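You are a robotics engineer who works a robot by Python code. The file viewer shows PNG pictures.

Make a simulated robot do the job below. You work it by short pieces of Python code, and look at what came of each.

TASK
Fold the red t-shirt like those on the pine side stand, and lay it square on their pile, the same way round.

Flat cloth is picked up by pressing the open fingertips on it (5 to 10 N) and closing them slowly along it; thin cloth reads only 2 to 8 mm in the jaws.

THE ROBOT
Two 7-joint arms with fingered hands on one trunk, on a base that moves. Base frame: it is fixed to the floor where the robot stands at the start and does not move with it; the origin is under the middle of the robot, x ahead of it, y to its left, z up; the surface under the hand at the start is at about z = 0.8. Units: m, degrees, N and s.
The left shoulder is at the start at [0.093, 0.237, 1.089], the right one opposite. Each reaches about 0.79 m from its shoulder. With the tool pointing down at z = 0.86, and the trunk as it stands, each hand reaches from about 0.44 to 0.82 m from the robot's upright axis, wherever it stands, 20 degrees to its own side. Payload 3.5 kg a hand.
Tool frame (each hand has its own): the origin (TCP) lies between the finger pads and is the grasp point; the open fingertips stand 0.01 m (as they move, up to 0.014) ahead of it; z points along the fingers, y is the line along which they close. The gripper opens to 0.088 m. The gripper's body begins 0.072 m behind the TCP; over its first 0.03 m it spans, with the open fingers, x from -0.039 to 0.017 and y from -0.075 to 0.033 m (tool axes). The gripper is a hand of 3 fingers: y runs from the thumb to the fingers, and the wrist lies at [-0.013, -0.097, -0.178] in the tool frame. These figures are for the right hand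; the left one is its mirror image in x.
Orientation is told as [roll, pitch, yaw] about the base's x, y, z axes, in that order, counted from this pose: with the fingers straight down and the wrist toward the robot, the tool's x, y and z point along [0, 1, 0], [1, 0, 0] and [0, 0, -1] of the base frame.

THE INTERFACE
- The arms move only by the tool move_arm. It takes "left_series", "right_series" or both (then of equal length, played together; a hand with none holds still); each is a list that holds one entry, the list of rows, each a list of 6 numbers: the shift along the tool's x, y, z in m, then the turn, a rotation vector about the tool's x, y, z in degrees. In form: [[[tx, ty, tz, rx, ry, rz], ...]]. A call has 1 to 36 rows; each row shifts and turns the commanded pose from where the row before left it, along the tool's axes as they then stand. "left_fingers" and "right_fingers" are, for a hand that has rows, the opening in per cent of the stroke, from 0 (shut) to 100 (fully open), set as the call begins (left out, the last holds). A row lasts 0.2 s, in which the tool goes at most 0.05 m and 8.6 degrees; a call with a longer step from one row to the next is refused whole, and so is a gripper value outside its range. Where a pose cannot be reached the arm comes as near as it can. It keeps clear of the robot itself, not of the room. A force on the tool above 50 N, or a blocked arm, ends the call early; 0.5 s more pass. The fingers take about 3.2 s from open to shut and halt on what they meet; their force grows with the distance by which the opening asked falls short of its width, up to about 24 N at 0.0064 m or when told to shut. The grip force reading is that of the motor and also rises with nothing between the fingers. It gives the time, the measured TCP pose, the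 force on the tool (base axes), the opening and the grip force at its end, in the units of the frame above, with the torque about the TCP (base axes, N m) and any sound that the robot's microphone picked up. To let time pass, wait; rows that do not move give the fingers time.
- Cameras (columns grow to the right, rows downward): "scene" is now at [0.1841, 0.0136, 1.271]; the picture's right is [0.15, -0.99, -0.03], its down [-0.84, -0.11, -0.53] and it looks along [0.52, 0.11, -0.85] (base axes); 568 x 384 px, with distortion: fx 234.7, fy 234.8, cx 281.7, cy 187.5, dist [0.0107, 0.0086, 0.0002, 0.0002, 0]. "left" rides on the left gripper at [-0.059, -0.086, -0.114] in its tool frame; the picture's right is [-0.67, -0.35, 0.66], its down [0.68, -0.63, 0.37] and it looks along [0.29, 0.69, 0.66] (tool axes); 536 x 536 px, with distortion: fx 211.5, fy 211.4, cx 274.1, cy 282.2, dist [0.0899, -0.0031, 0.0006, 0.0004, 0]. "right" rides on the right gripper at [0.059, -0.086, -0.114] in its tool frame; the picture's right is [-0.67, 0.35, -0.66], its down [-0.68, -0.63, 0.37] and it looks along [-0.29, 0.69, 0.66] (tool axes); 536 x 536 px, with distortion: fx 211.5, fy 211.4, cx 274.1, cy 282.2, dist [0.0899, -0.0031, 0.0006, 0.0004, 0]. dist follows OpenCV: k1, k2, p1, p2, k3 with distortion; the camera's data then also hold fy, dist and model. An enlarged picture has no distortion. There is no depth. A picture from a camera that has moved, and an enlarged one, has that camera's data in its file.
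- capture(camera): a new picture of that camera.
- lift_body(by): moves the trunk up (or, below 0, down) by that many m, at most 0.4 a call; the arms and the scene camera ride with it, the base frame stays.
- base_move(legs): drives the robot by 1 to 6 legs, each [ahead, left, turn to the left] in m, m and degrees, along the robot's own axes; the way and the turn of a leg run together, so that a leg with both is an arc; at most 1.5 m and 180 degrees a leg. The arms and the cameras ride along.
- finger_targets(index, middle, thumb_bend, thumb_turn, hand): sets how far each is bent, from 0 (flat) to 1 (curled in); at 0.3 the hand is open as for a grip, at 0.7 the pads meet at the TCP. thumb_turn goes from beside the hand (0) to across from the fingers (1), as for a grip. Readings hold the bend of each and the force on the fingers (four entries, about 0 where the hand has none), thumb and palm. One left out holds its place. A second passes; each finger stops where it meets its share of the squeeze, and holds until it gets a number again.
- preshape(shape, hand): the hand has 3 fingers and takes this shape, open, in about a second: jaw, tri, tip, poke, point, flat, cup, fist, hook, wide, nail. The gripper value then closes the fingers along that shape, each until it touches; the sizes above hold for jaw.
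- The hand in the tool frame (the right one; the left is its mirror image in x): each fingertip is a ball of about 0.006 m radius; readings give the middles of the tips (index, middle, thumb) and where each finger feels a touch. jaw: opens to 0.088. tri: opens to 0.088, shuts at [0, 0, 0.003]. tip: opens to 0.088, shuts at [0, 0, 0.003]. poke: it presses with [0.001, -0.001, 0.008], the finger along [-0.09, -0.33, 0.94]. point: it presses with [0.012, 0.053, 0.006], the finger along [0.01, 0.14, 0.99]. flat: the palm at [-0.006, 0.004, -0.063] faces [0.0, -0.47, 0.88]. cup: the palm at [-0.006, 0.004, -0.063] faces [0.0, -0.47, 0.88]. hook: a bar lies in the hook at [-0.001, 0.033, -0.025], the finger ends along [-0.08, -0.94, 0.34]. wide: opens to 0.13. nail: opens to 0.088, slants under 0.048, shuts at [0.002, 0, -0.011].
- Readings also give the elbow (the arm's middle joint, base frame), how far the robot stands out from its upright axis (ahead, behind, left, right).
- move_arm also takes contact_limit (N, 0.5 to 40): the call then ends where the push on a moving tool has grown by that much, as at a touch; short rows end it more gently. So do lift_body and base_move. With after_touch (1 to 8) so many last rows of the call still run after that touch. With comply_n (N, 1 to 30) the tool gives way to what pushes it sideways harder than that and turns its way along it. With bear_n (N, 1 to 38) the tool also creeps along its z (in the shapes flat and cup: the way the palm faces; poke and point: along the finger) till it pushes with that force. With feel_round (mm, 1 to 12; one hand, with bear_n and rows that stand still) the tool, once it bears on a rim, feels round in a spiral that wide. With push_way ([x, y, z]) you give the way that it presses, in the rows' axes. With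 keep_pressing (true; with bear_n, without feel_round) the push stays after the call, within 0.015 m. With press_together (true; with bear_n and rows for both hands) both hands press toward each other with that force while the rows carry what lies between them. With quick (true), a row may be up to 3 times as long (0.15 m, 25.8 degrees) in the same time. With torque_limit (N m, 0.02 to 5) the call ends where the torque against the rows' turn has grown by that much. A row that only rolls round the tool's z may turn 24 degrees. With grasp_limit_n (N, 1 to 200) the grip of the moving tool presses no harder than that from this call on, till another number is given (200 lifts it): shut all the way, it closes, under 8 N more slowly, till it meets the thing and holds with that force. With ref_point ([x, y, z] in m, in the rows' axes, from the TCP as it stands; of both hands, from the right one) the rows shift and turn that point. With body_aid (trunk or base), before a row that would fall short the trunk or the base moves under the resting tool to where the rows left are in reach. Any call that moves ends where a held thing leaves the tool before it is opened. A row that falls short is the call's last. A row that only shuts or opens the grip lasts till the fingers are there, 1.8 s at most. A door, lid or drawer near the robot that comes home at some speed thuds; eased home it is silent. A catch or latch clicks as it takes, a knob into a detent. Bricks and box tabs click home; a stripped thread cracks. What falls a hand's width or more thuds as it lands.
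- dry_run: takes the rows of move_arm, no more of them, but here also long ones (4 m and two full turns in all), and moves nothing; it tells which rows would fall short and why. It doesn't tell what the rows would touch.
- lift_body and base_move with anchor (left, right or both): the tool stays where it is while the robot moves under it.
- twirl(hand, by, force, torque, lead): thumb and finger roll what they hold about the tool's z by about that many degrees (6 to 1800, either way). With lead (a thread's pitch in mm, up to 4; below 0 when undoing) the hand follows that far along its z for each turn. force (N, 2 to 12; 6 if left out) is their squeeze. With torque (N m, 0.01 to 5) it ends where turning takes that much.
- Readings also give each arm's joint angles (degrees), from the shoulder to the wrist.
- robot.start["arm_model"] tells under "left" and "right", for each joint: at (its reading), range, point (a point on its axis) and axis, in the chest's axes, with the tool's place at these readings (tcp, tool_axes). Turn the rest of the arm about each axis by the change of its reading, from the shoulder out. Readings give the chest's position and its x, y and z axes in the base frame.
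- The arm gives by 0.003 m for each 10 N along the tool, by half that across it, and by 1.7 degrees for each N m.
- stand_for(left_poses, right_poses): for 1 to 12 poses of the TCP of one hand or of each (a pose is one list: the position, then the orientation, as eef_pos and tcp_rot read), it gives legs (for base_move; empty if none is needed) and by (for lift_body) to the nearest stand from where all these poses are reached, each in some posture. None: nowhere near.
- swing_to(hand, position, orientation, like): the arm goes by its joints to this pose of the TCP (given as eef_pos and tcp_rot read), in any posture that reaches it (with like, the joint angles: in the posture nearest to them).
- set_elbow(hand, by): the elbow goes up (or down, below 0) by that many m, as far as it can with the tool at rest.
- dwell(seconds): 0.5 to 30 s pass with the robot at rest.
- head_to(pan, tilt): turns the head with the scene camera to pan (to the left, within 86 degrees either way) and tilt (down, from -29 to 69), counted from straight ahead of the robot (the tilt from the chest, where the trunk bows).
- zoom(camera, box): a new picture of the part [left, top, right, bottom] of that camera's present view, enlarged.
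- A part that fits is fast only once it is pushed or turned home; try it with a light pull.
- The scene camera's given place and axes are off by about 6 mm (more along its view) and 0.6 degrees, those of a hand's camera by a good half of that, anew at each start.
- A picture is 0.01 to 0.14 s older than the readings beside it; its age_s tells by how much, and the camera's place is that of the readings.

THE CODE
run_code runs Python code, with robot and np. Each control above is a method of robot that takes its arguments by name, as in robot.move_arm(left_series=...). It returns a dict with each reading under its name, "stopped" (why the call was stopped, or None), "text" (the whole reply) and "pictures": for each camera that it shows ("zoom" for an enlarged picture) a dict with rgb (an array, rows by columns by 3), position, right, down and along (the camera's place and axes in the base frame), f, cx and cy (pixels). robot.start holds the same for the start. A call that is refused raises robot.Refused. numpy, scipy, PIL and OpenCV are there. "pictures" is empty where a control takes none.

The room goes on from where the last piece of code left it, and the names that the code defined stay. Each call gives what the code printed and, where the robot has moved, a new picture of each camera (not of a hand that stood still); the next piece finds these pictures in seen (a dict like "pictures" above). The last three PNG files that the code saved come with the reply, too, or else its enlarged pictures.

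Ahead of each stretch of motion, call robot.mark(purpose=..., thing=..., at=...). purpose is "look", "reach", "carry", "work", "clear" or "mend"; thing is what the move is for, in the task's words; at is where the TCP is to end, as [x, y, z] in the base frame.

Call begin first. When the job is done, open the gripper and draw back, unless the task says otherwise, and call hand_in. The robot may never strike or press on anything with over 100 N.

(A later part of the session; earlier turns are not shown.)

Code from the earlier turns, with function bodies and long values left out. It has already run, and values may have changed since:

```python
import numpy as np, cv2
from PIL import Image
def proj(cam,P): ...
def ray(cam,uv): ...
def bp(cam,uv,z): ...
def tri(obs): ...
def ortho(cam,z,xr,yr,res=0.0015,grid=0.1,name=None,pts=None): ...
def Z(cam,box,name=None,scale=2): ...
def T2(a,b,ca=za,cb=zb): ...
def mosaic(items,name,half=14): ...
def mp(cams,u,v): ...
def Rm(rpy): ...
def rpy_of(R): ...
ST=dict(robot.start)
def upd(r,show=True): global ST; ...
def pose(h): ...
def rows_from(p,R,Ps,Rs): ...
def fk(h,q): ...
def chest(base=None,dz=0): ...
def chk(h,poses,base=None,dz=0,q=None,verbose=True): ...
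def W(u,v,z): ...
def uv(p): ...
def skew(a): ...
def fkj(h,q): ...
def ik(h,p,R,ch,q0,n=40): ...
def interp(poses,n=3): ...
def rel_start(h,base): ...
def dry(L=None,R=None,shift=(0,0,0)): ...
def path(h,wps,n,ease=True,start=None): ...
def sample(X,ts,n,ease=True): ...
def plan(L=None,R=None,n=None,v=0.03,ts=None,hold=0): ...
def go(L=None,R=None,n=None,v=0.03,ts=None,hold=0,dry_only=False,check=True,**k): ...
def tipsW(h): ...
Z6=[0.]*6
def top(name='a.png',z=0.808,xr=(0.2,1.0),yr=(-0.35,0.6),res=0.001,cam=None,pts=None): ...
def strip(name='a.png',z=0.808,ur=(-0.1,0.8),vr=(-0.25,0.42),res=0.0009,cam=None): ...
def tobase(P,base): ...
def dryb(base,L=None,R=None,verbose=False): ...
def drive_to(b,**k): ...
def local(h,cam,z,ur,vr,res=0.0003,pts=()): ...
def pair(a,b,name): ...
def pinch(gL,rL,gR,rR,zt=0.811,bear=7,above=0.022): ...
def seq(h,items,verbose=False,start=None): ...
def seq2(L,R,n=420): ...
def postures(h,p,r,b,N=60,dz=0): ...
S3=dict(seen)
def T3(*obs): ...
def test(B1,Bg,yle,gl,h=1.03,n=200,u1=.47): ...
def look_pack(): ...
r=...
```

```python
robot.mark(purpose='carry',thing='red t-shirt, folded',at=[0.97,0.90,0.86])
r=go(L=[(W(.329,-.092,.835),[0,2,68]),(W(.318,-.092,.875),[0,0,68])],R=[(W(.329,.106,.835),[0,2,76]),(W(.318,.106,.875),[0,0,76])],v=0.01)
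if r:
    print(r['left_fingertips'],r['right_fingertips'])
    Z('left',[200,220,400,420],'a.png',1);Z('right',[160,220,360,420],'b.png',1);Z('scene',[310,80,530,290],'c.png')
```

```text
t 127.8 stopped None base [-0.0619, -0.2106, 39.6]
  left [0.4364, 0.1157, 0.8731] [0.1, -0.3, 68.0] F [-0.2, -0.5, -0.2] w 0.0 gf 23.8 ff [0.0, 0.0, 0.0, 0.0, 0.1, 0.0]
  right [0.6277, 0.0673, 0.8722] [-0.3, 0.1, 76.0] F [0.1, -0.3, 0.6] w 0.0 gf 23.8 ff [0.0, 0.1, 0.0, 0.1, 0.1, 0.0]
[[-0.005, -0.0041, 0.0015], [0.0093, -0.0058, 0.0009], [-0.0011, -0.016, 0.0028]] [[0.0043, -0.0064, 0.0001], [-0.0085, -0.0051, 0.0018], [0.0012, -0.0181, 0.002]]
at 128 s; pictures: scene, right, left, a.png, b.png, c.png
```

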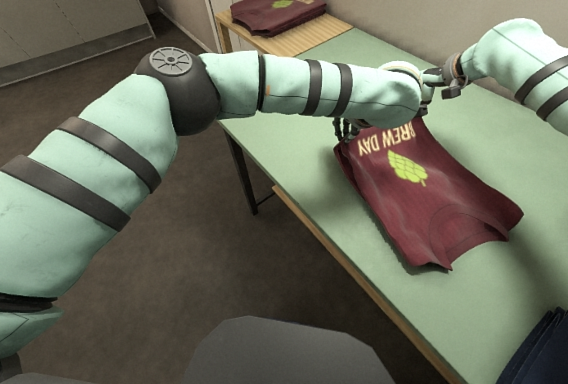

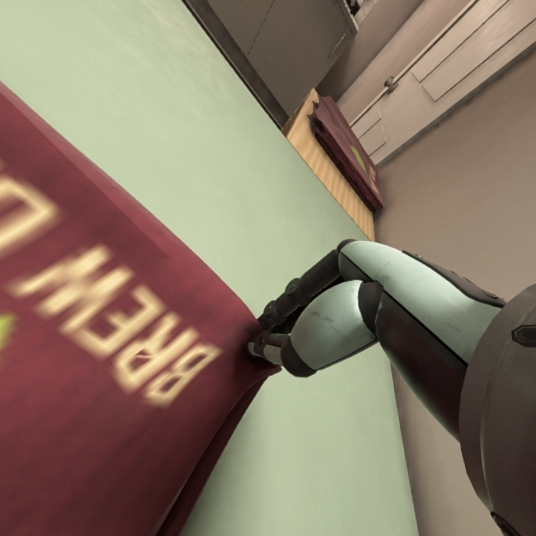

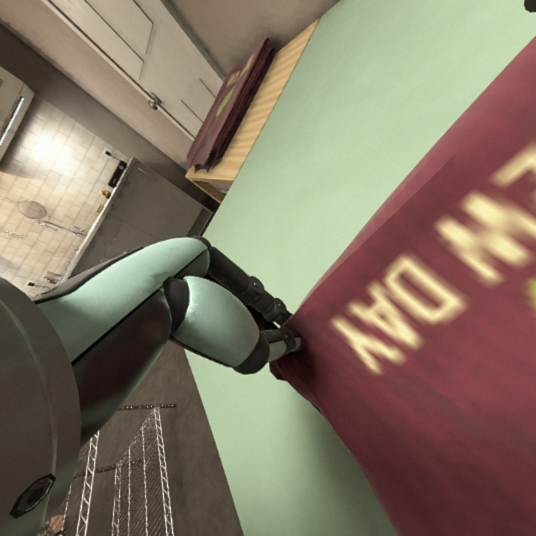

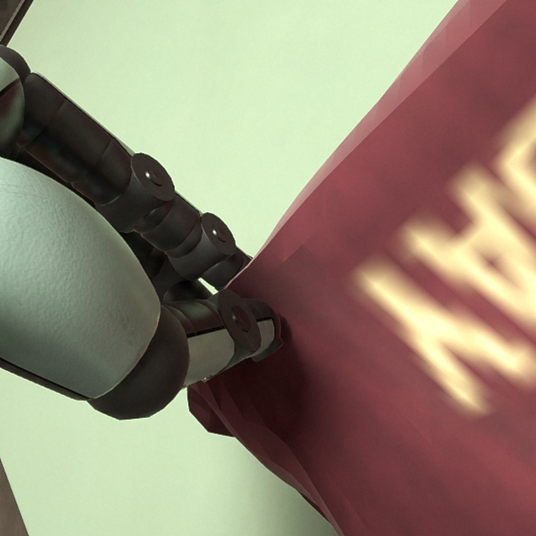

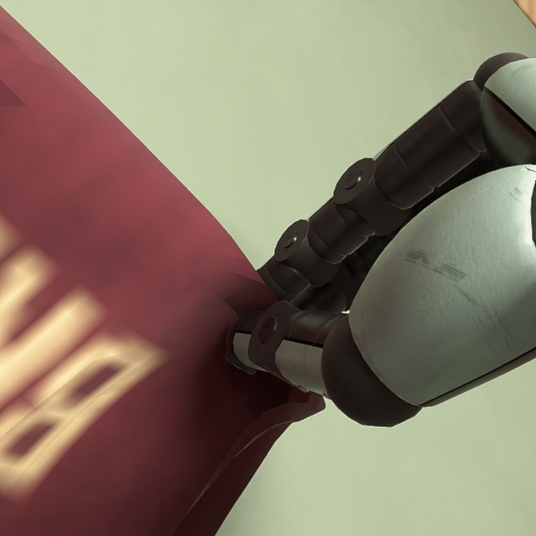

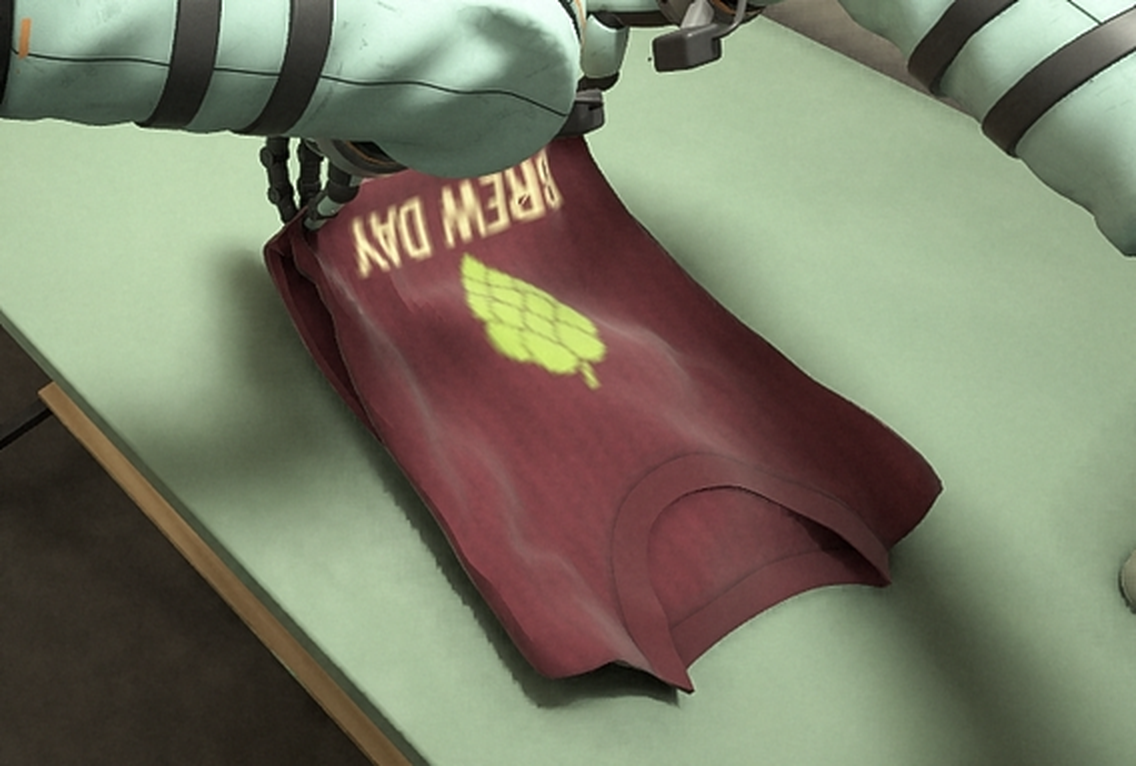

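```python
cl=robot.capture(camera='left')['pictures']['left']
for p in [(175,406),(120,407),(158,412),(165,530),(100,440)]:
    print(p,[bp(cl,p,z)[:2].round(2).tolist() for z in (0.0,0.3,0.6)])
cur=ST['robot x, y, heading']
HW=0.5*np.linalg.norm(pose('left')[0]-pose('right')[0]);print(HW)
def both(c,face,pitch,toe=(-8,0)):
    n=np.array([-np.sin(np.radians(face)),np.cos(np.radians(face)),0]);c=np.array(c,float)
    return (c+HW*n,[0,pitch,face+toe[0]]),(c-HW*n,[0,pitch,face+toe[1]])
def body(b,a,l,z):
    t=np.radians(b[2]);return np.array([b[0]+a*np.cos(t)-l*np.sin(t),b[1]+a*np.sin(t)+l*np.cos(t),z])
def test(B3,a,pt):
    S=[(cur,)+both(W(.30,.007,1.0),76,-8),(cur,)+both(W(.31,0,1.14),70,-20),(cur,)+both(body(cur,a,-.07,1.23),55,pt),(cur,)+both(body(cur,a,0,1.25),39.6,pt,(-6,4)),
       (B3,)+both([0.70,0.822,1.21],-3.5,pt,(-6,4)),(B3,)+both([0.83,0.812,1.05],-3.5,-25,(-6,4)),(B3,)+both([0.985,0.802,0.87],-3.5,-8,(-6,4))]
    print(B3,a,pt,seq2([(s[0],)+s[1] for s in S],[(s[0],)+s[2] for s in S],260))
for B3,a,pt in [([0.18,0.86,-3.5],0.56,-35),([0.2,0.855,-3.5],0.56,-25),([0.16,0.86,-3.5],0.58,-35),([0.2,0.855,-3.5],0.56,-15)]: test(B3,a,pt)
```

```text
(175, 406) [[-0.78, 1.45], [-0.4, 1.01], [-0.03, 0.58]]
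(120, 407) [[-1.52, 2.33], [-0.92, 1.63], [-0.32, 0.92]]
(158, 412) [[-0.98, 1.62], [-0.54, 1.13], [-0.1, 0.64]]
(165, 530) [[-1.08, 0.92], [-0.61, 0.64], [-0.14, 0.37]]
(100, 440) [[-1.88, 2.33], [-1.17, 1.62], [-0.46, 0.92]]
0.09866491270963554
[0.18, 0.86, -3.5] 0.56 -35 left hand would fall short: row 7 (row 7: the arm is stretched; short by 0.016 m and 1.0 degrees; the last pose is in reach with the trunk moved by -0.15 m; with body_aid the robot looks for a place from which the rows are in reach)
    right hand would fall short: row 7 (row 7: the arm is stretched; short by 0.015 m and 1.0 degrees; the last pose is in reach with the trunk moved by -0.15 m; with body_aid the robot looks for a place from which the rows are in reach)
[0.2, 0.855, -3.5] 0.56 -25 every row is in reach
[0.16, 0.86, -3.5] 0.58 -35 left hand would fall short: row 7 (row 7: the arm is stretched; short by 0.037 m and 3.0 degrees; the last pose is in reach with the trunk moved by -0.1 m; with body_aid the robot looks for a place from which the rows are in reach)
    right hand would fall short: row 7 (row 7: the arm is stretched; short by 0.036 m and 2.0 degrees; the last pose is in reach with the trunk moved by -0.1 m; with body_aid the robot looks for a place from which the rows are in reach)
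[0.2, 0.855, -3.5] 0.56 -15 every row is in reach
at 130 s; pictures: scene
```

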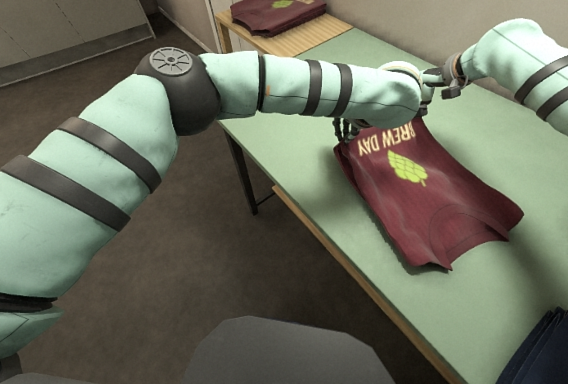

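```python
S=[both(W(.30,.007,1.0),76,-8),both(W(.31,0,1.14),70,-16),both(body(cur,.58,-.07,1.23),55,-22,(-7,2)),both(body(cur,.57,0,1.25),39.6,-22,(-6,4))]
r=go(L=[s[0] for s in S],R=[s[1] for s in S],v=0.022)
if r: print(r['left_fingertips'],r['right_fingertips'],r['stands out'],r['chest position'])
```

```text
t 136.6 stopped None base [-0.0619, -0.2106, 39.6]
  left [0.315, 0.2283, 1.2487] [0.0, -21.9, 33.9] F [-0.9, -0.1, -1.0] w 0.0 gf 24.4 ff [0.1, 0.0, 0.0, 0.0, 0.0, 0.0]
  right [0.4406, 0.0748, 1.2496] [0.3, -22.2, 43.6] F [0.1, 0.0, -1.7] w 0.0 gf 23.8 ff [0.0, 0.1, 0.1, 0.0, 0.0, 0.0]
[[-0.0053, -0.0034, 0.0015], [0.0093, -0.0058, 0.0009], [-0.001, -0.0147, 0.0013]] [[0.0037, -0.0054, -0.0003], [-0.0082, -0.0045, 0.0021], [-0.0004, -0.0185, 0.0013]] [0.59, 0.24, 0.44, 0.43] [-0.0318, -0.1864, 1.0897]
at 137 s; pictures: scene, right, left
```

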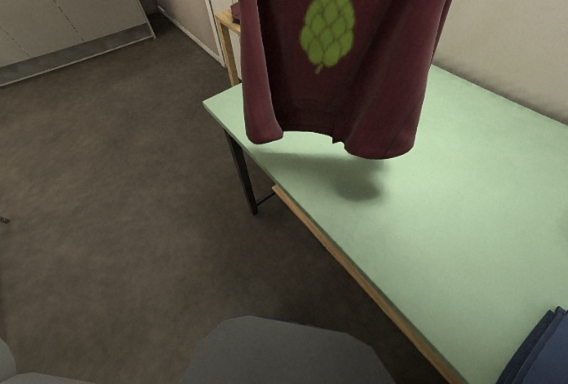

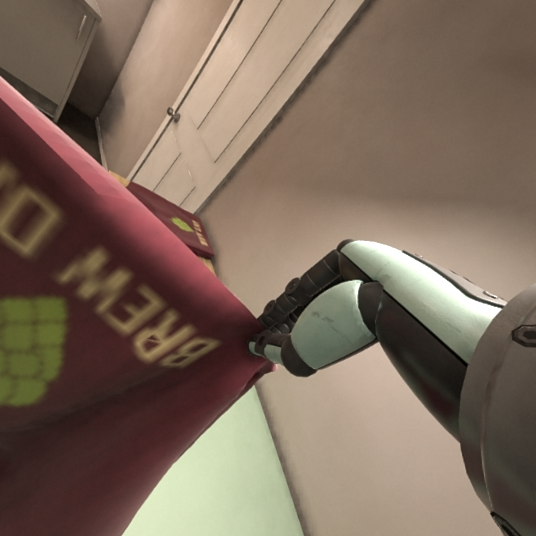

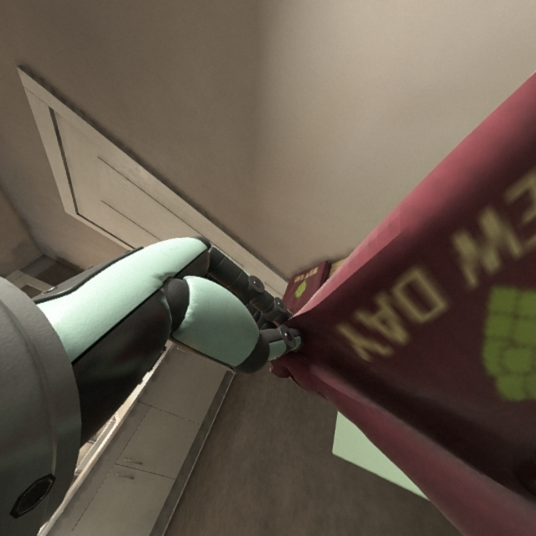

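```python
za=Z('scene',[200,0,480,190],'a.png')
im=np.array(Image.open('a.png')).astype(float);Image.fromarray(np.clip(255*(im/255)**0.6,0,255).astype(np.uint8)).save('a.png')
```

```text
at 138 s; pictures: a.png
```

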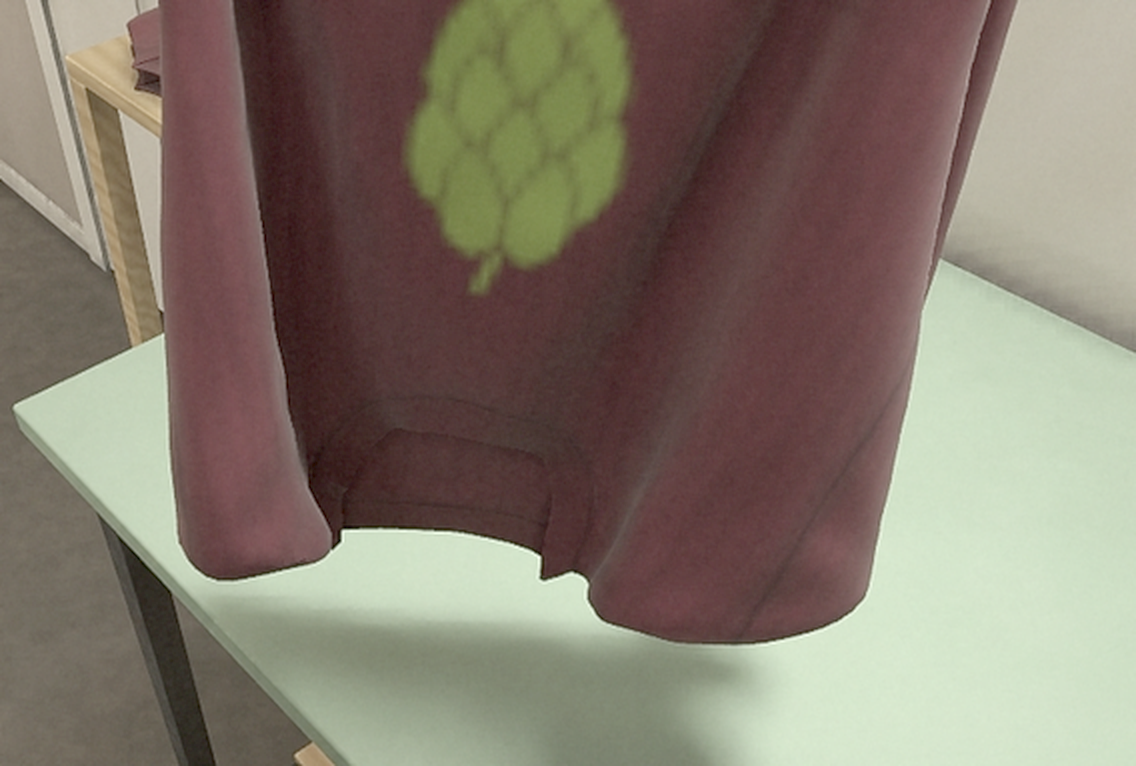

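```python
def tob(p):
    b=ST['robot x, y, heading'];t=np.radians(b[2]);d=np.array(p[:2])-b[:2];return np.round([d[0]*np.cos(t)+d[1]*np.sin(t),-d[0]*np.sin(t)+d[1]*np.cos(t),p[2]],3)
for n,a,zs in [('neckL',(340,543),(.87,.88)),('neckR',(543,578),(.87,.88)),('L out',(182,550),(.89,.91,.93)),('L bot',(230,578),(.89,.91,.93)),('L in',(328,555),(.89,.91)),('R in',(590,600),(.89,.91)),('R seam',(745,640),(.89,.91,.93)),('R out',(868,595),(.89,.91,.93)),('stem',(482,290),(1.04,1.06))]:
    print(n,[tob(bp(za,(a[0]/2,a[1]/2),z)).tolist() for z in zs])
print(tob(pose('left')[0]),tob(pose('right')[0]))
a=Z('right',[0,280,256,536]);b=Z('left',[280,280,536,536])
g=lambda x:np.clip(255*(x['rgb']/255.)**0.6,0,255).astype(np.uint8)
pair(g(b),g(a),'b.png')
```

```text
neckL [[0.572, 0.08, 0.87], [0.562, 0.078, 0.88]]
neckR [[0.559, -0.036, 0.87], [0.549, -0.034, 0.88]]
L out [[0.538, 0.161, 0.89], [0.519, 0.154, 0.91], [0.501, 0.146, 0.93]]
L bot [[0.521, 0.131, 0.89], [0.503, 0.125, 0.91], [0.486, 0.119, 0.93]]
L in [[0.543, 0.082, 0.89], [0.524, 0.078, 0.91]]
R in [[0.528, -0.058, 0.89], [0.51, -0.054, 0.91]]
R seam [[0.51, -0.134, 0.89], [0.493, -0.126, 0.91], [0.476, -0.119, 0.93]]
R out [[0.548, -0.197, 0.89], [0.529, -0.186, 0.91], [0.51, -0.175, 0.93]]
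stem [[0.553, 0.014, 1.04], [0.521, 0.014, 1.06]]
[0.57  0.098 1.249] [ 0.569 -0.1    1.25 ]
at 138 s; pictures: b.png
```

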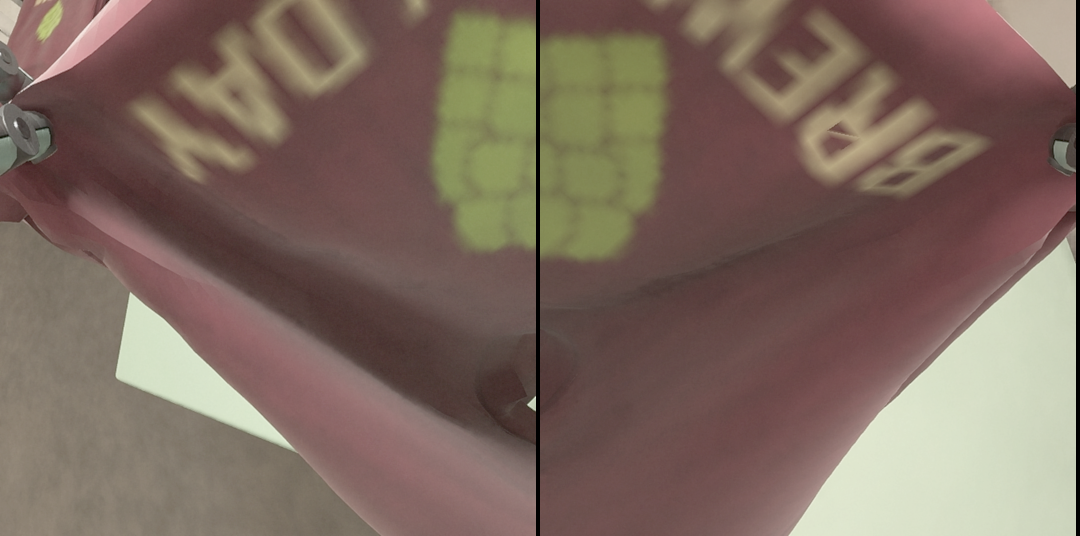

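```python
robot.mark(purpose='carry',thing='red t-shirt, folded, to the pile on the pine side stand',at=[0.985,0.90,0.865])
B3=[0.20,0.852,-3.5]
r=drive_to(B3)
print(r['left_fingertips'],r['right_fingertips'],r['stands out'])
```

```text
leg [  0.592   0.951 -43.1  ]
t 147.4 stopped stopped in leg 1: the robot was blocked (the scanner: something stands in the base's way); the commanded pose is now the measured one base [0.0747, 0.6317, 5.8]
  left [0.6314, 0.7887, 1.2486] [-0.1, -21.9, 0.4] F [-0.7, 0.7, -2.1] w 0.0 gf 23.8 ff [0.0, 0.1, 0.1, 0.1, 0.1, 0.0]
  right [0.6516, 0.5914, 1.2497] [0.2, -22.2, 10.2] F [1.8, 0.0, -1.1] w 0.0 gf 23.7 ff [0.1, 0.0, 0.1, 0.0, 0.0, 0.1]
[[-0.0053, -0.0034, 0.0015], [0.0085, -0.0048, 0.0012], [-0.0022, -0.0156, 0.0015]] [[0.0036, -0.0057, -0.0005], [-0.0082, -0.0045, 0.0021], [-0.0013, -0.0174, 0.0015]] [0.59, 0.26, 0.44, 0.43]
at 147 s; pictures: scene, right, left
```

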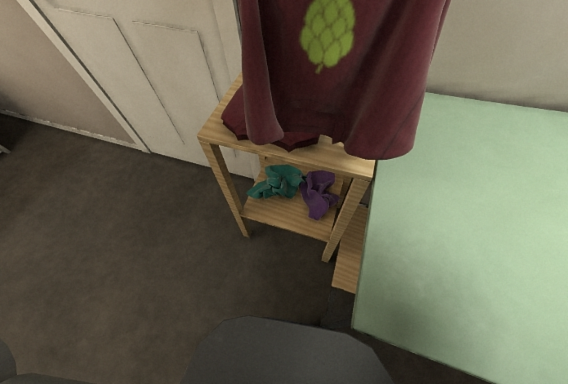

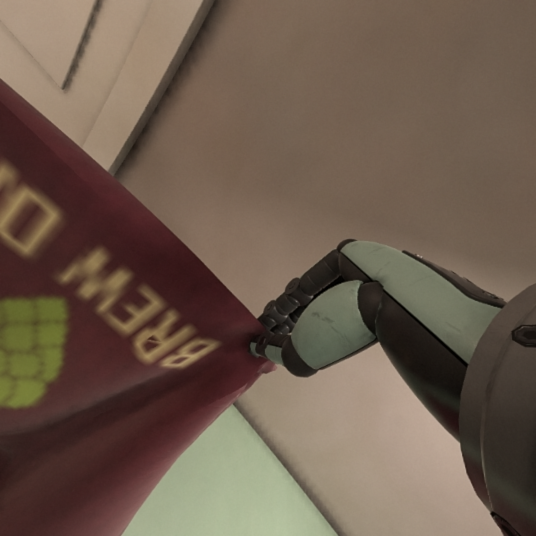

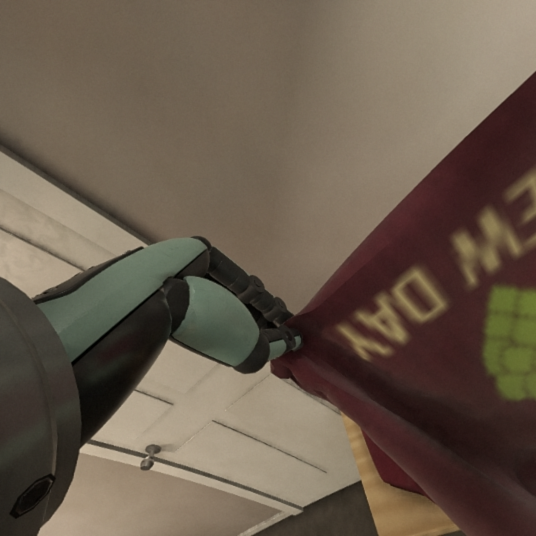

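```python
def leg_between(c,b):
    th=np.radians(c[2]);d=np.array(b[:2])-c[:2];a=np.radians(b[2]-c[2]);m=th+a/2;s=1 if abs(a)<1e-6 else (a/2)/np.sin(a/2)
    return [float(s*(d[0]*np.cos(m)+d[1]*np.sin(m))),float(s*(-d[0]*np.sin(m)+d[1]*np.cos(m))),float(b[2]-c[2])]
c=ST['robot x, y, heading'];mid=[0.055,0.865,-3.5];B3=[0.19,0.857,-3.5]
r=upd(robot.base_move(legs=[leg_between(c,mid),leg_between(mid,B3)]))
print(r['stands out'])
```

```text
t 153.4 stopped None base [0.1888, 0.8576, -3.8]
  left [0.7693, 0.9199, 1.2472] [-0.1, -21.7, -9.1] F [-1.2, 0.0, -0.1] w 0.0 gf 23.8 ff [0.1, 0.0, 0.0, 0.1, 0.0, 0.1]
  right [0.7564, 0.722, 1.2482] [0.3, -22.0, 0.6] F [-0.8, -0.1, -0.9] w 0.0 gf 23.9 ff [0.0, 0.0, 0.0, 0.0, 0.1, 0.0]
[0.59, 0.26, 0.44, 0.43]
at 153 s; pictures: scene, right, left
```

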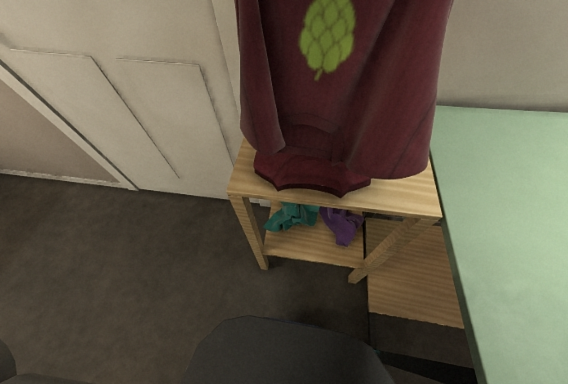

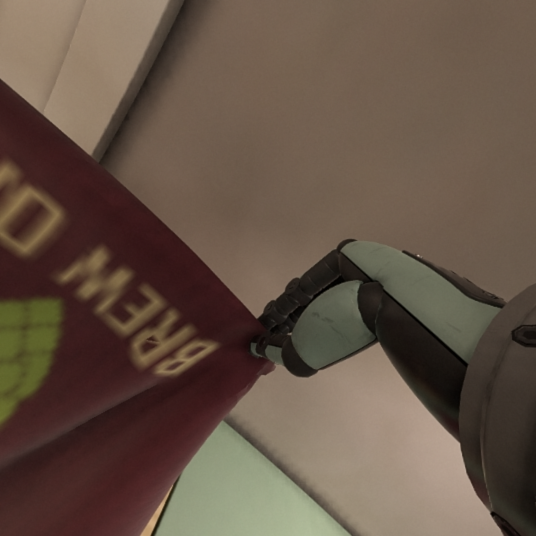

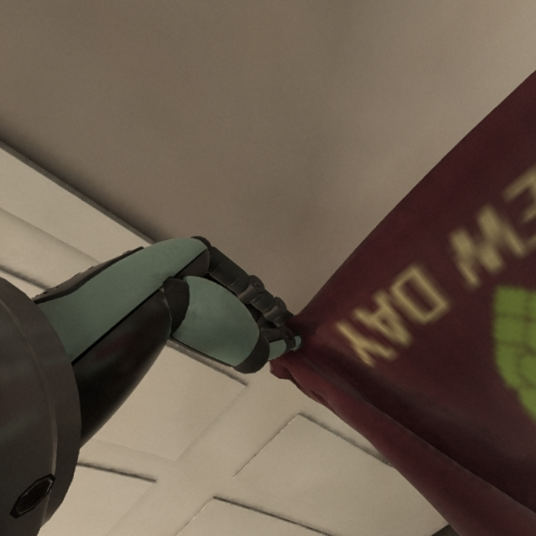

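```python
def Zg(cam,box,name,g=0.65,scale=2):
    c=Z(cam,box);im=Image.fromarray(np.clip(255*(c['rgb']/255.)**g,0,255).astype(np.uint8));im.resize((im.width*scale,im.height*scale),Image.LANCZOS).save(name);return c
za=Zg('scene',[205,50,465,226],'a.png')
for n,p in dict(neckL=[0.662,0.900,0.823],neckR=[0.658,0.753,0.822],cornL=[0.699,0.957,0.835],cornR=[0.692,0.686,0.835]).items(): print(n,(proj(za,p)*2).round())
dwell=robot.capture(camera='scene')
```

```text
neckL [333. 583.]
neckR [621. 607.]
cornL [232. 506.]
cornR [756. 544.]
at 157 s; pictures: a.png
```

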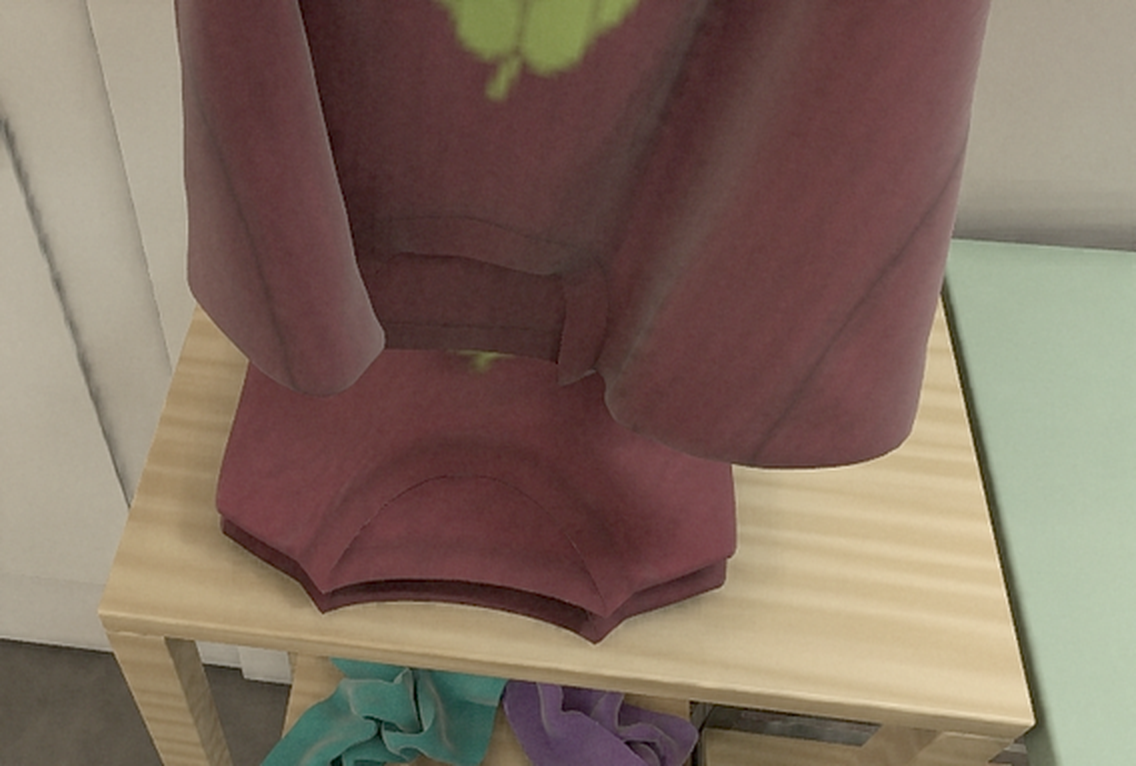

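```python
print('leg',bp(S3['left'],(495,338),0.0).round(3),bp(S3['scene'],(277,258),0.0).round(3))
FA=-84.;U=np.array([np.cos(np.radians(FA)),np.sin(np.radians(FA))]);V=np.array([-U[1],U[0]]);O=np.array([0.515,0.49]);print(U,V)
cur=ST['robot x, y, heading']
def test(La,u0,u1,f0,pe):
    S=[(La,)+both(W(u0,0,1.24),f0,-22,(-2,8)),(La,)+both(W(u0+.02,0,1.17),f0-3,-22,(-2,8)),(La,)+both(W((u0+u1)/2,0,1.0),FA,-22,(-2,8)),(La,)+both(W(u1,0,.84),FA,pe,(-2,8))]
    print(La,u0,u1,f0,seq2([(s[0],)+s[1] for s in S],[(s[0],)+s[2] for s in S],200))
test([-0.025,0.75,-55],0.0,0.34,-75,-22)
test([-0.0,0.74,-55],0.0,0.34,-72,-25)
test([-0.03,0.70,-50],0.0,0.34,-70,-25)
test([0.02,0.78,-60],0.0,0.34,-75,-25)
```

```text
leg [0.327 0.504 0.   ] [0.328 0.5   0.   ]
[ 0.10452846 -0.9945219 ] [0.9945219  0.10452846]
[-0.025, 0.75, -55] 0.0 0.34 -75 left hand would fall short: row 4 (row 4: the arm is stretched; short by 0.095 m and 0.0 degrees; the last pose is in reach with the trunk moved by -0.1 m; with body_aid the robot looks for a place fr
    right hand would fall short: row 1, 2, 3, 4 (row 1: the arm would meet the robot's body; short by 0.039 m and 2.0 degrees; the last pose is in reach with the trunk moved by -0.1 m; with body_aid the r
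[-0.0, 0.74, -55] 0.0 0.34 -72 left hand would fall short: row 4 (row 4: the arm is stretched; short by 0.054 m and 1.0 degrees; the last pose is in reach with the trunk moved by -0.15 m; with body_aid the robot looks for a place f
    right hand would fall short: row 1, 2, 3, 4 (row 1: the arm would meet the robot's body; short by 0.011 m and 0.0 degrees; the last pose is in reach with the trunk moved by -0.1 m; with body_aid the r
[-0.03, 0.7, -50] 0.0 0.34 -70 left hand would fall short: row 4 (row 4: the arm is stretched; short by 0.072 m and 1.0 degrees; the last pose is in reach with the trunk moved by -0.15 m; with body_aid the robot looks for a place f
    right hand would fall short: row 1, 2, 3, 4 (row 1: the arm would meet the robot's body; short by 0.026 m and 1.0 degrees; another posture of the arm reaches the last pose; with body_aid the robot loo
[0.02, 0.78, -60] 0.0 0.34 -75 left hand would fall short: row 4 (row 4: the arm is stretched; short by 0.051 m and 1.0 degrees; the last pose is in reach with the trunk moved by -0.15 m; with body_aid the robot looks for a place f
    right hand would fall short: row 1, 2, 3, 4 (row 1: the arm would meet the robot's body; short by 0.011 m and 0.0 degrees; the last pose is in reach with the trunk moved by -0.05 m; with body_aid the
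at 160 s; pictures: scene
```

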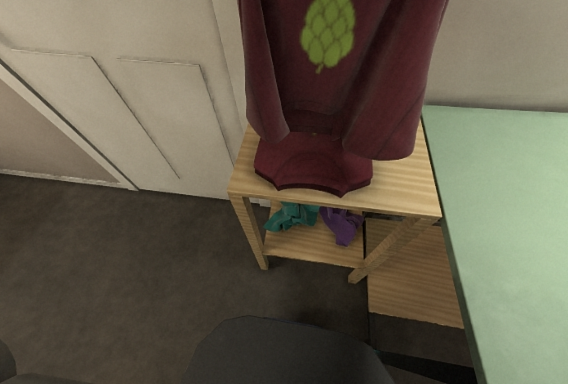

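```python
print({k:ST[k] for k in ('robot x, y, heading','left_eef_pos','right_eef_pos','left_tcp_rot','right_tcp_rot','left_joint angles','right_joint angles')})
za=Zg('scene',[205,30,465,206],'a.png')
for n,a in [('L out',(190,330)),('R out',(900,420))]: print(n,tob(bp(za,(a[0]/2,a[1]/2),0.91)))
```

```text
{'robot x, y, heading': [0.1888, 0.8576, -3.8], 'left_eef_pos': [0.7693, 0.9199, 1.2472], 'right_eef_pos': [0.7564, 0.722, 1.2482], 'left_tcp_rot': [-0.1, -21.7, -9.1], 'right_tcp_rot': [0.3, -22.0, 0.6], 'left_joint angles': [120.3, 59.4, -56.3, 98.0, 101.4, -107.3, 93.1], 'right_joint angles': [127.0, 61.2, -66.0, 97.9, 101.9, -100.9, 93.6]}
L out [0.617 0.17  0.91 ]
R out [ 0.592 -0.187  0.91 ]
at 162 s; pictures: a.png
```

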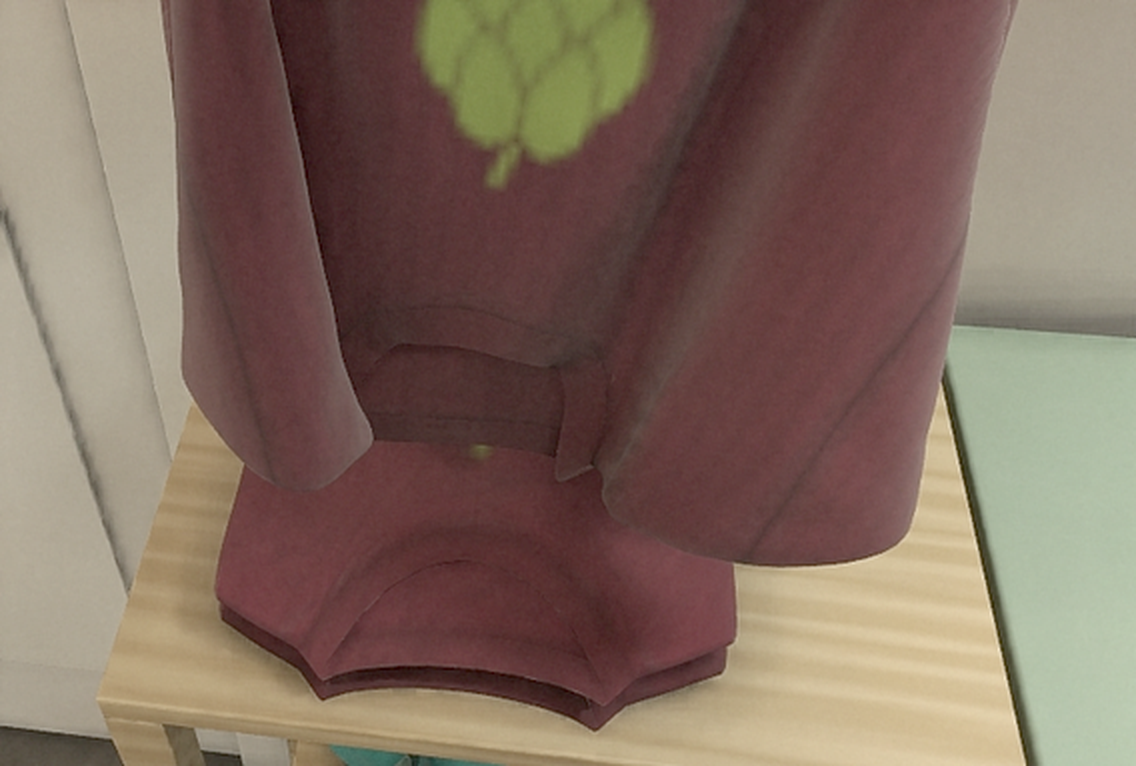

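```python
def test(La,db,f0,pe,u0=-0.01,u1=0.35):
    Lb=[La[0]+db*U[0],La[1]+db*U[1],La[2]]
    S=[(La,)+both(W(u0,0,1.21),f0,-22,(-4,6)),(La,)+both(W(u0+.10,0,1.08),FA,-22,(-2,8)),(Lb,)+both(W(u0+.17+db,0,0.97),FA,-22,(-2,8)),(Lb,)+both(W(u1,0,.84),FA,pe,(-2,8))]
    print(La,np.round(Lb,2),f0,seq2([(s[0],)+s[1] for s in S],[(s[0],)+s[2] for s in S],200))
test([0.16,0.96,-55],0.12,-76,-20)
test([0.17,0.95,-58],0.13,-78,-20)
test([0.15,0.94,-55],0.13,-76,-20)
test([0.18,0.96,-60],0.14,-80,-20)
```

```text
[0.16, 0.96, -55] [  0.17   0.84 -55.  ] -76 left hand would fall short: row 4 (row 4: the arm is stretched; short by 0.083 m and 1.0 degrees; the last pose is in reach with the trunk moved by -0.1 m; with body_aid the robot looks for a place fr
[0.17, 0.95, -58] [  0.18   0.82 -58.  ] -78 left hand would fall short: row 4 (row 4: the arm is stretched; short by 0.025 m and 0.0 degrees; the last pose is in reach with the trunk moved by -0.1 m; with body_aid the robot looks for a place fr
[0.15, 0.94, -55] [  0.16   0.81 -55.  ] -76 left hand would fall short: row 4 (row 4: the arm is stretched; short by 0.046 m and 1.0 degrees; the last pose is in reach with the trunk moved by -0.15 m; with body_aid the robot looks for a place f
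[0.18, 0.96, -60] [  0.19   0.82 -60.  ] -80 left hand would fall short: row 4 (row 4: the arm is stretched; short by 0.006 m and 0.0 degrees; the last pose is in reach with the trunk moved by -0.1 m; with body_aid the robot looks for a place fr
at 165 s; pictures: scene
```

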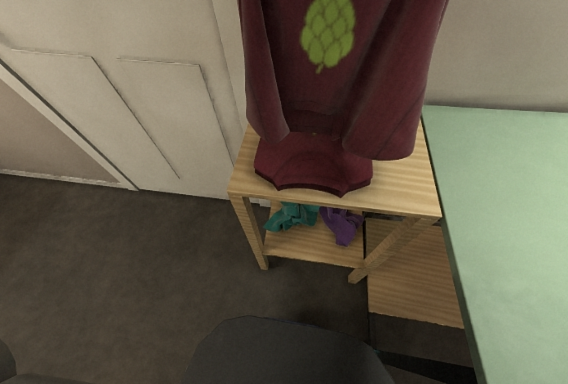

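```python
test([0.19,0.97,-61],0.155,-80,-22,u0=-0.025,u1=0.335)
robot.mark(purpose='mend',thing='red t-shirt: back onto the table to refold the sleeves',at=W(.335,.1,.84).tolist())
r=drive_to([0.19,0.97,-61])
print(uv(ST['left_eef_pos']),uv(ST['right_eef_pos']))
```

```text
[0.19, 0.97, -61] [  0.21   0.82 -61.  ] -80 every row is in reach
leg [ -0.062   0.1   -57.2  ]
t 168.2 stopped None base [0.1901, 0.9646, -61.6]
  left [0.551, 0.5128, 1.2476] [-0.1, -21.8, -67.1] F [-1.0, 1.5, -0.6] w 0.0 gf 23.5 ff [0.1, 0.0, 0.0, 0.1, 0.1, 0.0]
  right [0.3767, 0.4189, 1.249] [0.2, -22.2, -57.3] F [-0.3, 0.6, -0.8] w 0.0 gf 24.3 ff [0.1, 0.0, 0.0, 0.0, 0.0, 0.0]
[-0.019  0.038] [ 0.056 -0.145]
at 168 s; pictures: scene, right, left
```

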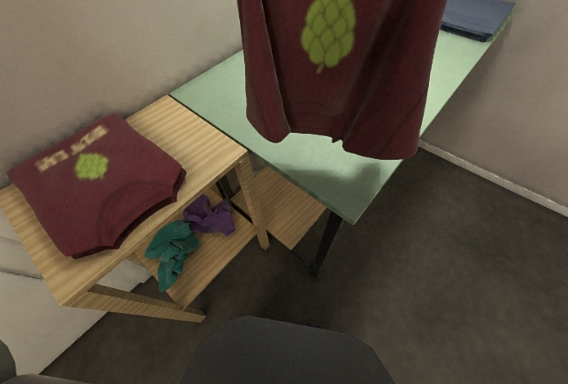

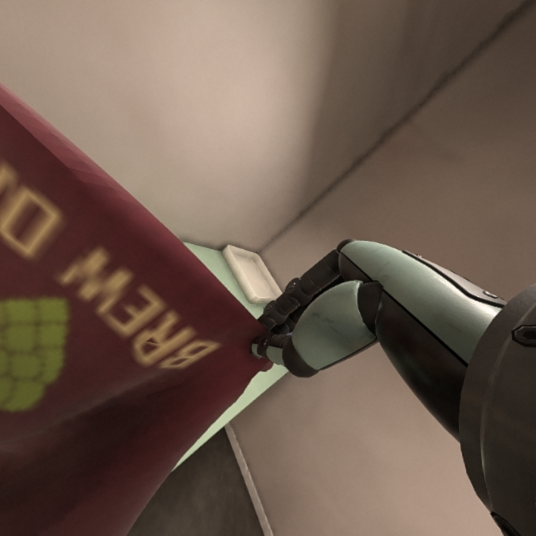

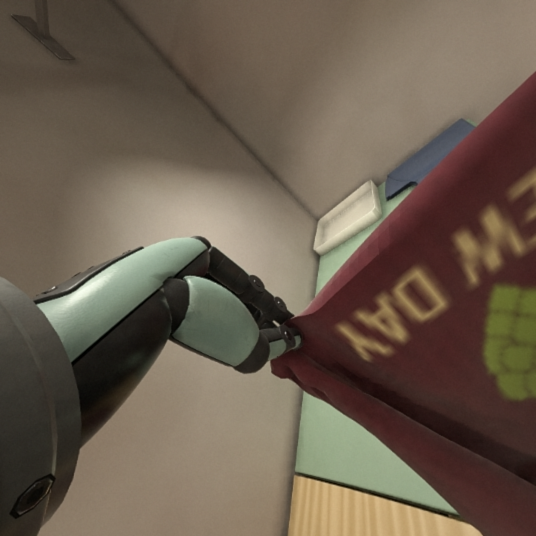

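```python
S=[both(W(-.015,-.005,1.215),-81,-22,(-3,7)),both(W(.015,0,1.165),FA,-22,(-2,8)),both(W(.085,0,1.08),FA,-22,(-2,8))]
r=go(L=[s[0] for s in S],R=[s[1] for s in S],v=0.02)
if r:
    c=ST['robot x, y, heading'];r=drive_to([c[0]+0.15*U[0],c[1]+0.15*U[1],c[2]])
    print(uv(ST['left_eef_pos']),uv(ST['right_eef_pos']))
    if not r['stopped']:
        S=[both(W(.295,0,.96),FA,-22,(-2,8)),both(W(.335,0,.845),FA,-22,(-2,8))]
        r=go(L=[s[0] for s in S],R=[s[1] for s in S],v=0.02)
def strip(name='a.png',z=0.81,ur=(-0.15,0.8),vr=(-0.36,0.42),res=0.00095,cam=None,pts=()):
    c=cam or robot.capture(camera='scene')['pictures']['scene']
    Image.fromarray(grid_view(c,z,ur,vr,res,.05,pts)).save(name);return c
def grid_view(cam,z,ur,vr,res,g,pts=()):
    vs=np.arange(vr[1],vr[0],-res);us=np.arange(ur[0],ur[1],res);Vv,Uu=np.meshgrid(vs,us,indexing='ij')
    P=np.concatenate([O+Uu[...,None]*U+Vv[...,None]*V,np.full(Uu.shape+(1,),z)],-1);m=proj(cam,P).astype(np.float32)
    im=cv2.remap(np.ascontiguousarray(cam['rgb']),m[...,0],m[...,1],cv2.INTER_CUBIC);im=np.clip(255*(im/255.)**0.8,0,255).astype(np.uint8);ov=im.copy()
    for v in np.arange(np.ceil(vr[0]/g)*g,vr[1],g):
        y=int(round((vr[1]-v)/res));cv2.line(ov,(0,y),(im.shape[1],y),(255,255,255),1)
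        for q in (im,ov): cv2.putText(q,'%.2f'%v,(2,y-2),0,0.4,(255,255,0),1)
    for u in np.arange(np.ceil(ur[0]/g)*g,ur[1],g):
        x=int(round((u-ur[0])/res));cv2.line(ov,(x,0),(x,im.shape[0]),(255,255,255),1)
        for q in (im,ov): cv2.putText(q,'%.2f'%u,(x+2,12),0,0.4,(255,255,0),1)
    im=cv2.addWeighted(im,.8,ov,.2,0)
    for t in pts:
        a=uv(t);cv2.circle(im,(int((a[0]-ur[0])/res),int((vr[1]-a[1])/res)),max(2,int(.006/res)),(0,255,255),1)
    return im
strip('a.png',ur=(-0.15,0.5),vr=(-0.33,0.33),res=0.0007)
```

```text
t 174.0 stopped None base [0.1901, 0.9646, -61.6]
  left [0.6226, 0.4163, 1.08] [-0.1, -22.1, -85.7] F [1.4, 1.7, 0.8] w 0.0 gf 23.6 ff [0.0, 0.0, 0.0, 0.1, 0.0, 0.1]
  right [0.4263, 0.3951, 1.0795] [0.0, -21.9, -76.0] F [0.5, 0.4, -0.3] w 0.0 gf 24.0 ff [0.1, 0.1, 0.1, 0.1, 0.1, 0.1]
leg [ 0.139 -0.057  0.   ]
t 176.0 stopped None base [0.2066, 0.8221, -61.8]
  left [0.6378, 0.269, 1.0801] [-0.1, -22.1, -85.8] F [0.6, 0.8, -1.4] w 0.0 gf 24.4 ff [0.0, 0.0, 0.1, 0.0, 0.0, 0.1]
  right [0.4416, 0.2484, 1.08] [0.0, -22.0, -76.1] F [2.3, -0.4, 0.2] w 0.0 gf 23.6 ff [0.0, 0.0, 0.1, 0.0, 0.0, 0.1]
[0.233 0.099] [ 0.233 -0.098]
t 179.5 stopped None base [0.2066, 0.8223, -61.8]
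  left [0.6486, 0.1661, 0.8453] [-0.1, -22.1, -85.8] F [-0.5, 1.1, 2.5] w 0.0 gf 24.0 ff [0.0, 0.0, 0.0, 0.1, 0.0, 0.1]
  right [0.4519, 0.147, 0.8452] [0.1, -22.0, -76.1] F [1.1, -0.2, 0.4] w 0.0 gf 23.6 ff [0.0, 0.1, 0.0, 0.0, 0.1, 0.0]
at 180 s; pictures: scene, right, left, a.png
```

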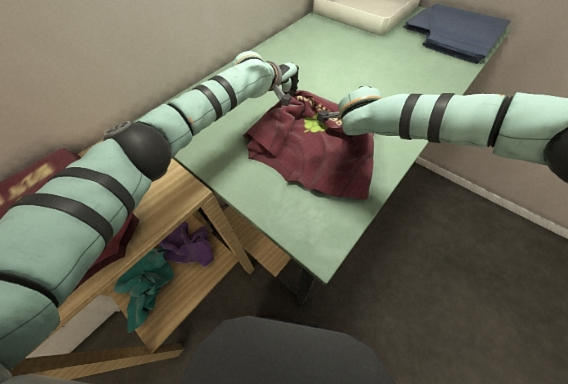

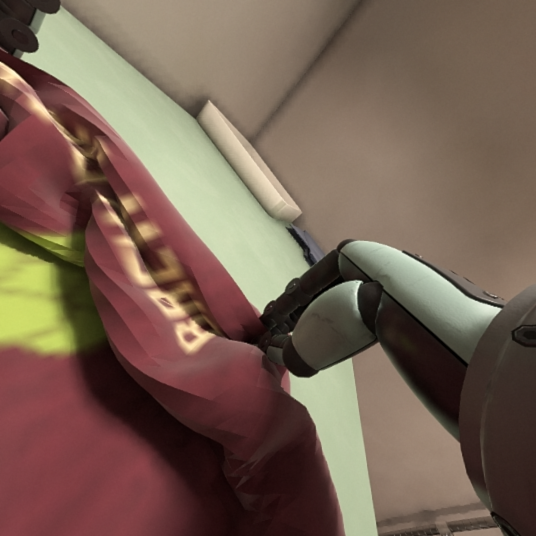

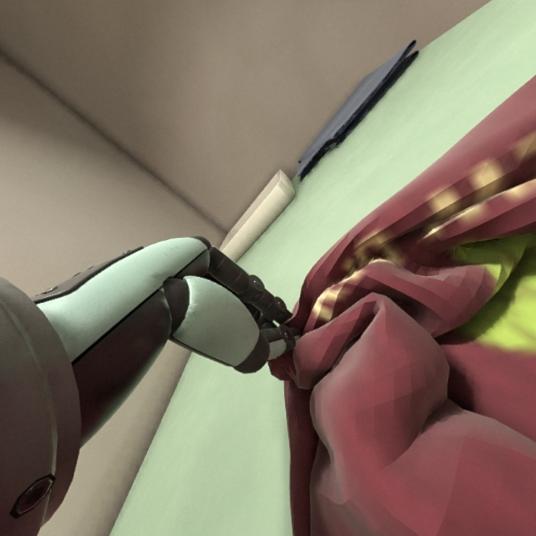

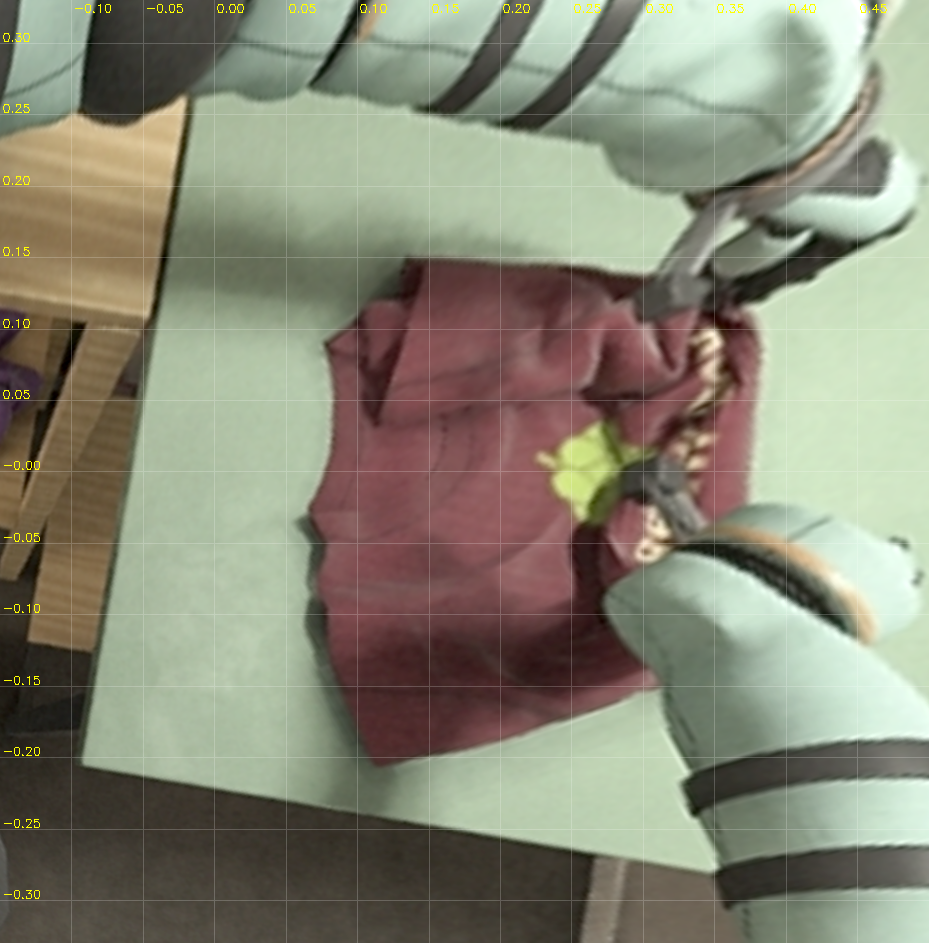

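```python
robot.mark(purpose='clear',thing='red t-shirt: let go of the fold',at=W(.30,.1,.95).tolist())
S=[both(W(.337,0,.848),FA,-20,(-2,8))]
r=go(L=[s[0] for s in S],R=[s[1] for s in S],n=5,left_fingers=45,right_fingers=45)
Ha=[-0.05,0.70,-45]
S=[both(W(.33,0,.90),FA,-20,(-2,8))]
tl=tobase([(W(.17,.09,.93),[0,0,-84])],Ha)[0];tr=tobase([(W(.17,-.10,.93),[0,0,-68])],Ha)[0]
r=go(L=[S[0][0],tl],R=[S[0][1],tr],v=0.03)
if r:
    robot.mark(purpose='reach',thing='red t-shirt, open end of the packet',at=W(.17,.09,.815).tolist())
    c=ST['robot x, y, heading'];mid=[0.03,0.82,-50]
    r=upd(robot.base_move(legs=[leg_between(c,mid),leg_between(mid,Ha)]))
    strip('a.png',ur=(-0.15,0.5),vr=(-0.33,0.33),res=0.0007)
```

```text
t 181.6 stopped None base [0.2066, 0.8223, -61.8]
  left [0.6478, 0.1659, 0.8474] [0.3, -20.1, -86.5] F [0.7, 0.4, -0.3] w 0.04 gf 0.1 ff [0.1, 0.0, 0.0, 0.1, 0.0, 0.1]
  right [0.4522, 0.1444, 0.8476] [-0.1, -20.4, -76.0] F [1.2, -0.9, 0.0] w 0.0393 gf 0.1 ff [0.1, 0.0, 0.1, 0.0, 0.1, 0.0]
t 184.9 stopped None base [0.2066, 0.8223, -61.8]
  left [0.7442, 0.2741, 0.9307] [-0.5, 0.2, -100.7] F [-1.0, 0.0, 0.6] w 0.04 gf 0.0 ff [0.1, 0.0, 0.0, 0.0, 0.0, 0.1]
  right [0.5568, 0.3093, 0.9313] [0.1, 0.5, -84.8] F [0.9, 0.7, 0.3] w 0.0396 gf 0.1 ff [0.0, 0.1, 0.1, 0.1, 0.0, 0.0]
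t 187.9 stopped None base [-0.0474, 0.6945, -44.8]
  left [0.6254, 0.3321, 0.9309] [-0.5, 0.2, -83.5] F [-0.2, 1.0, 0.1] w 0.04 gf 0.2 ff [0.1, 0.1, 0.0, 0.0, 0.1, 0.1]
  right [0.4353, 0.31, 0.9313] [0.1, 0.5, -67.6] F [0.0, -1.4, 0.3] w 0.0396 gf 0.0 ff [0.0, 0.0, 0.0, 0.0, 0.2, 0.0]
at 188 s; pictures: scene, right, left, a.png
```

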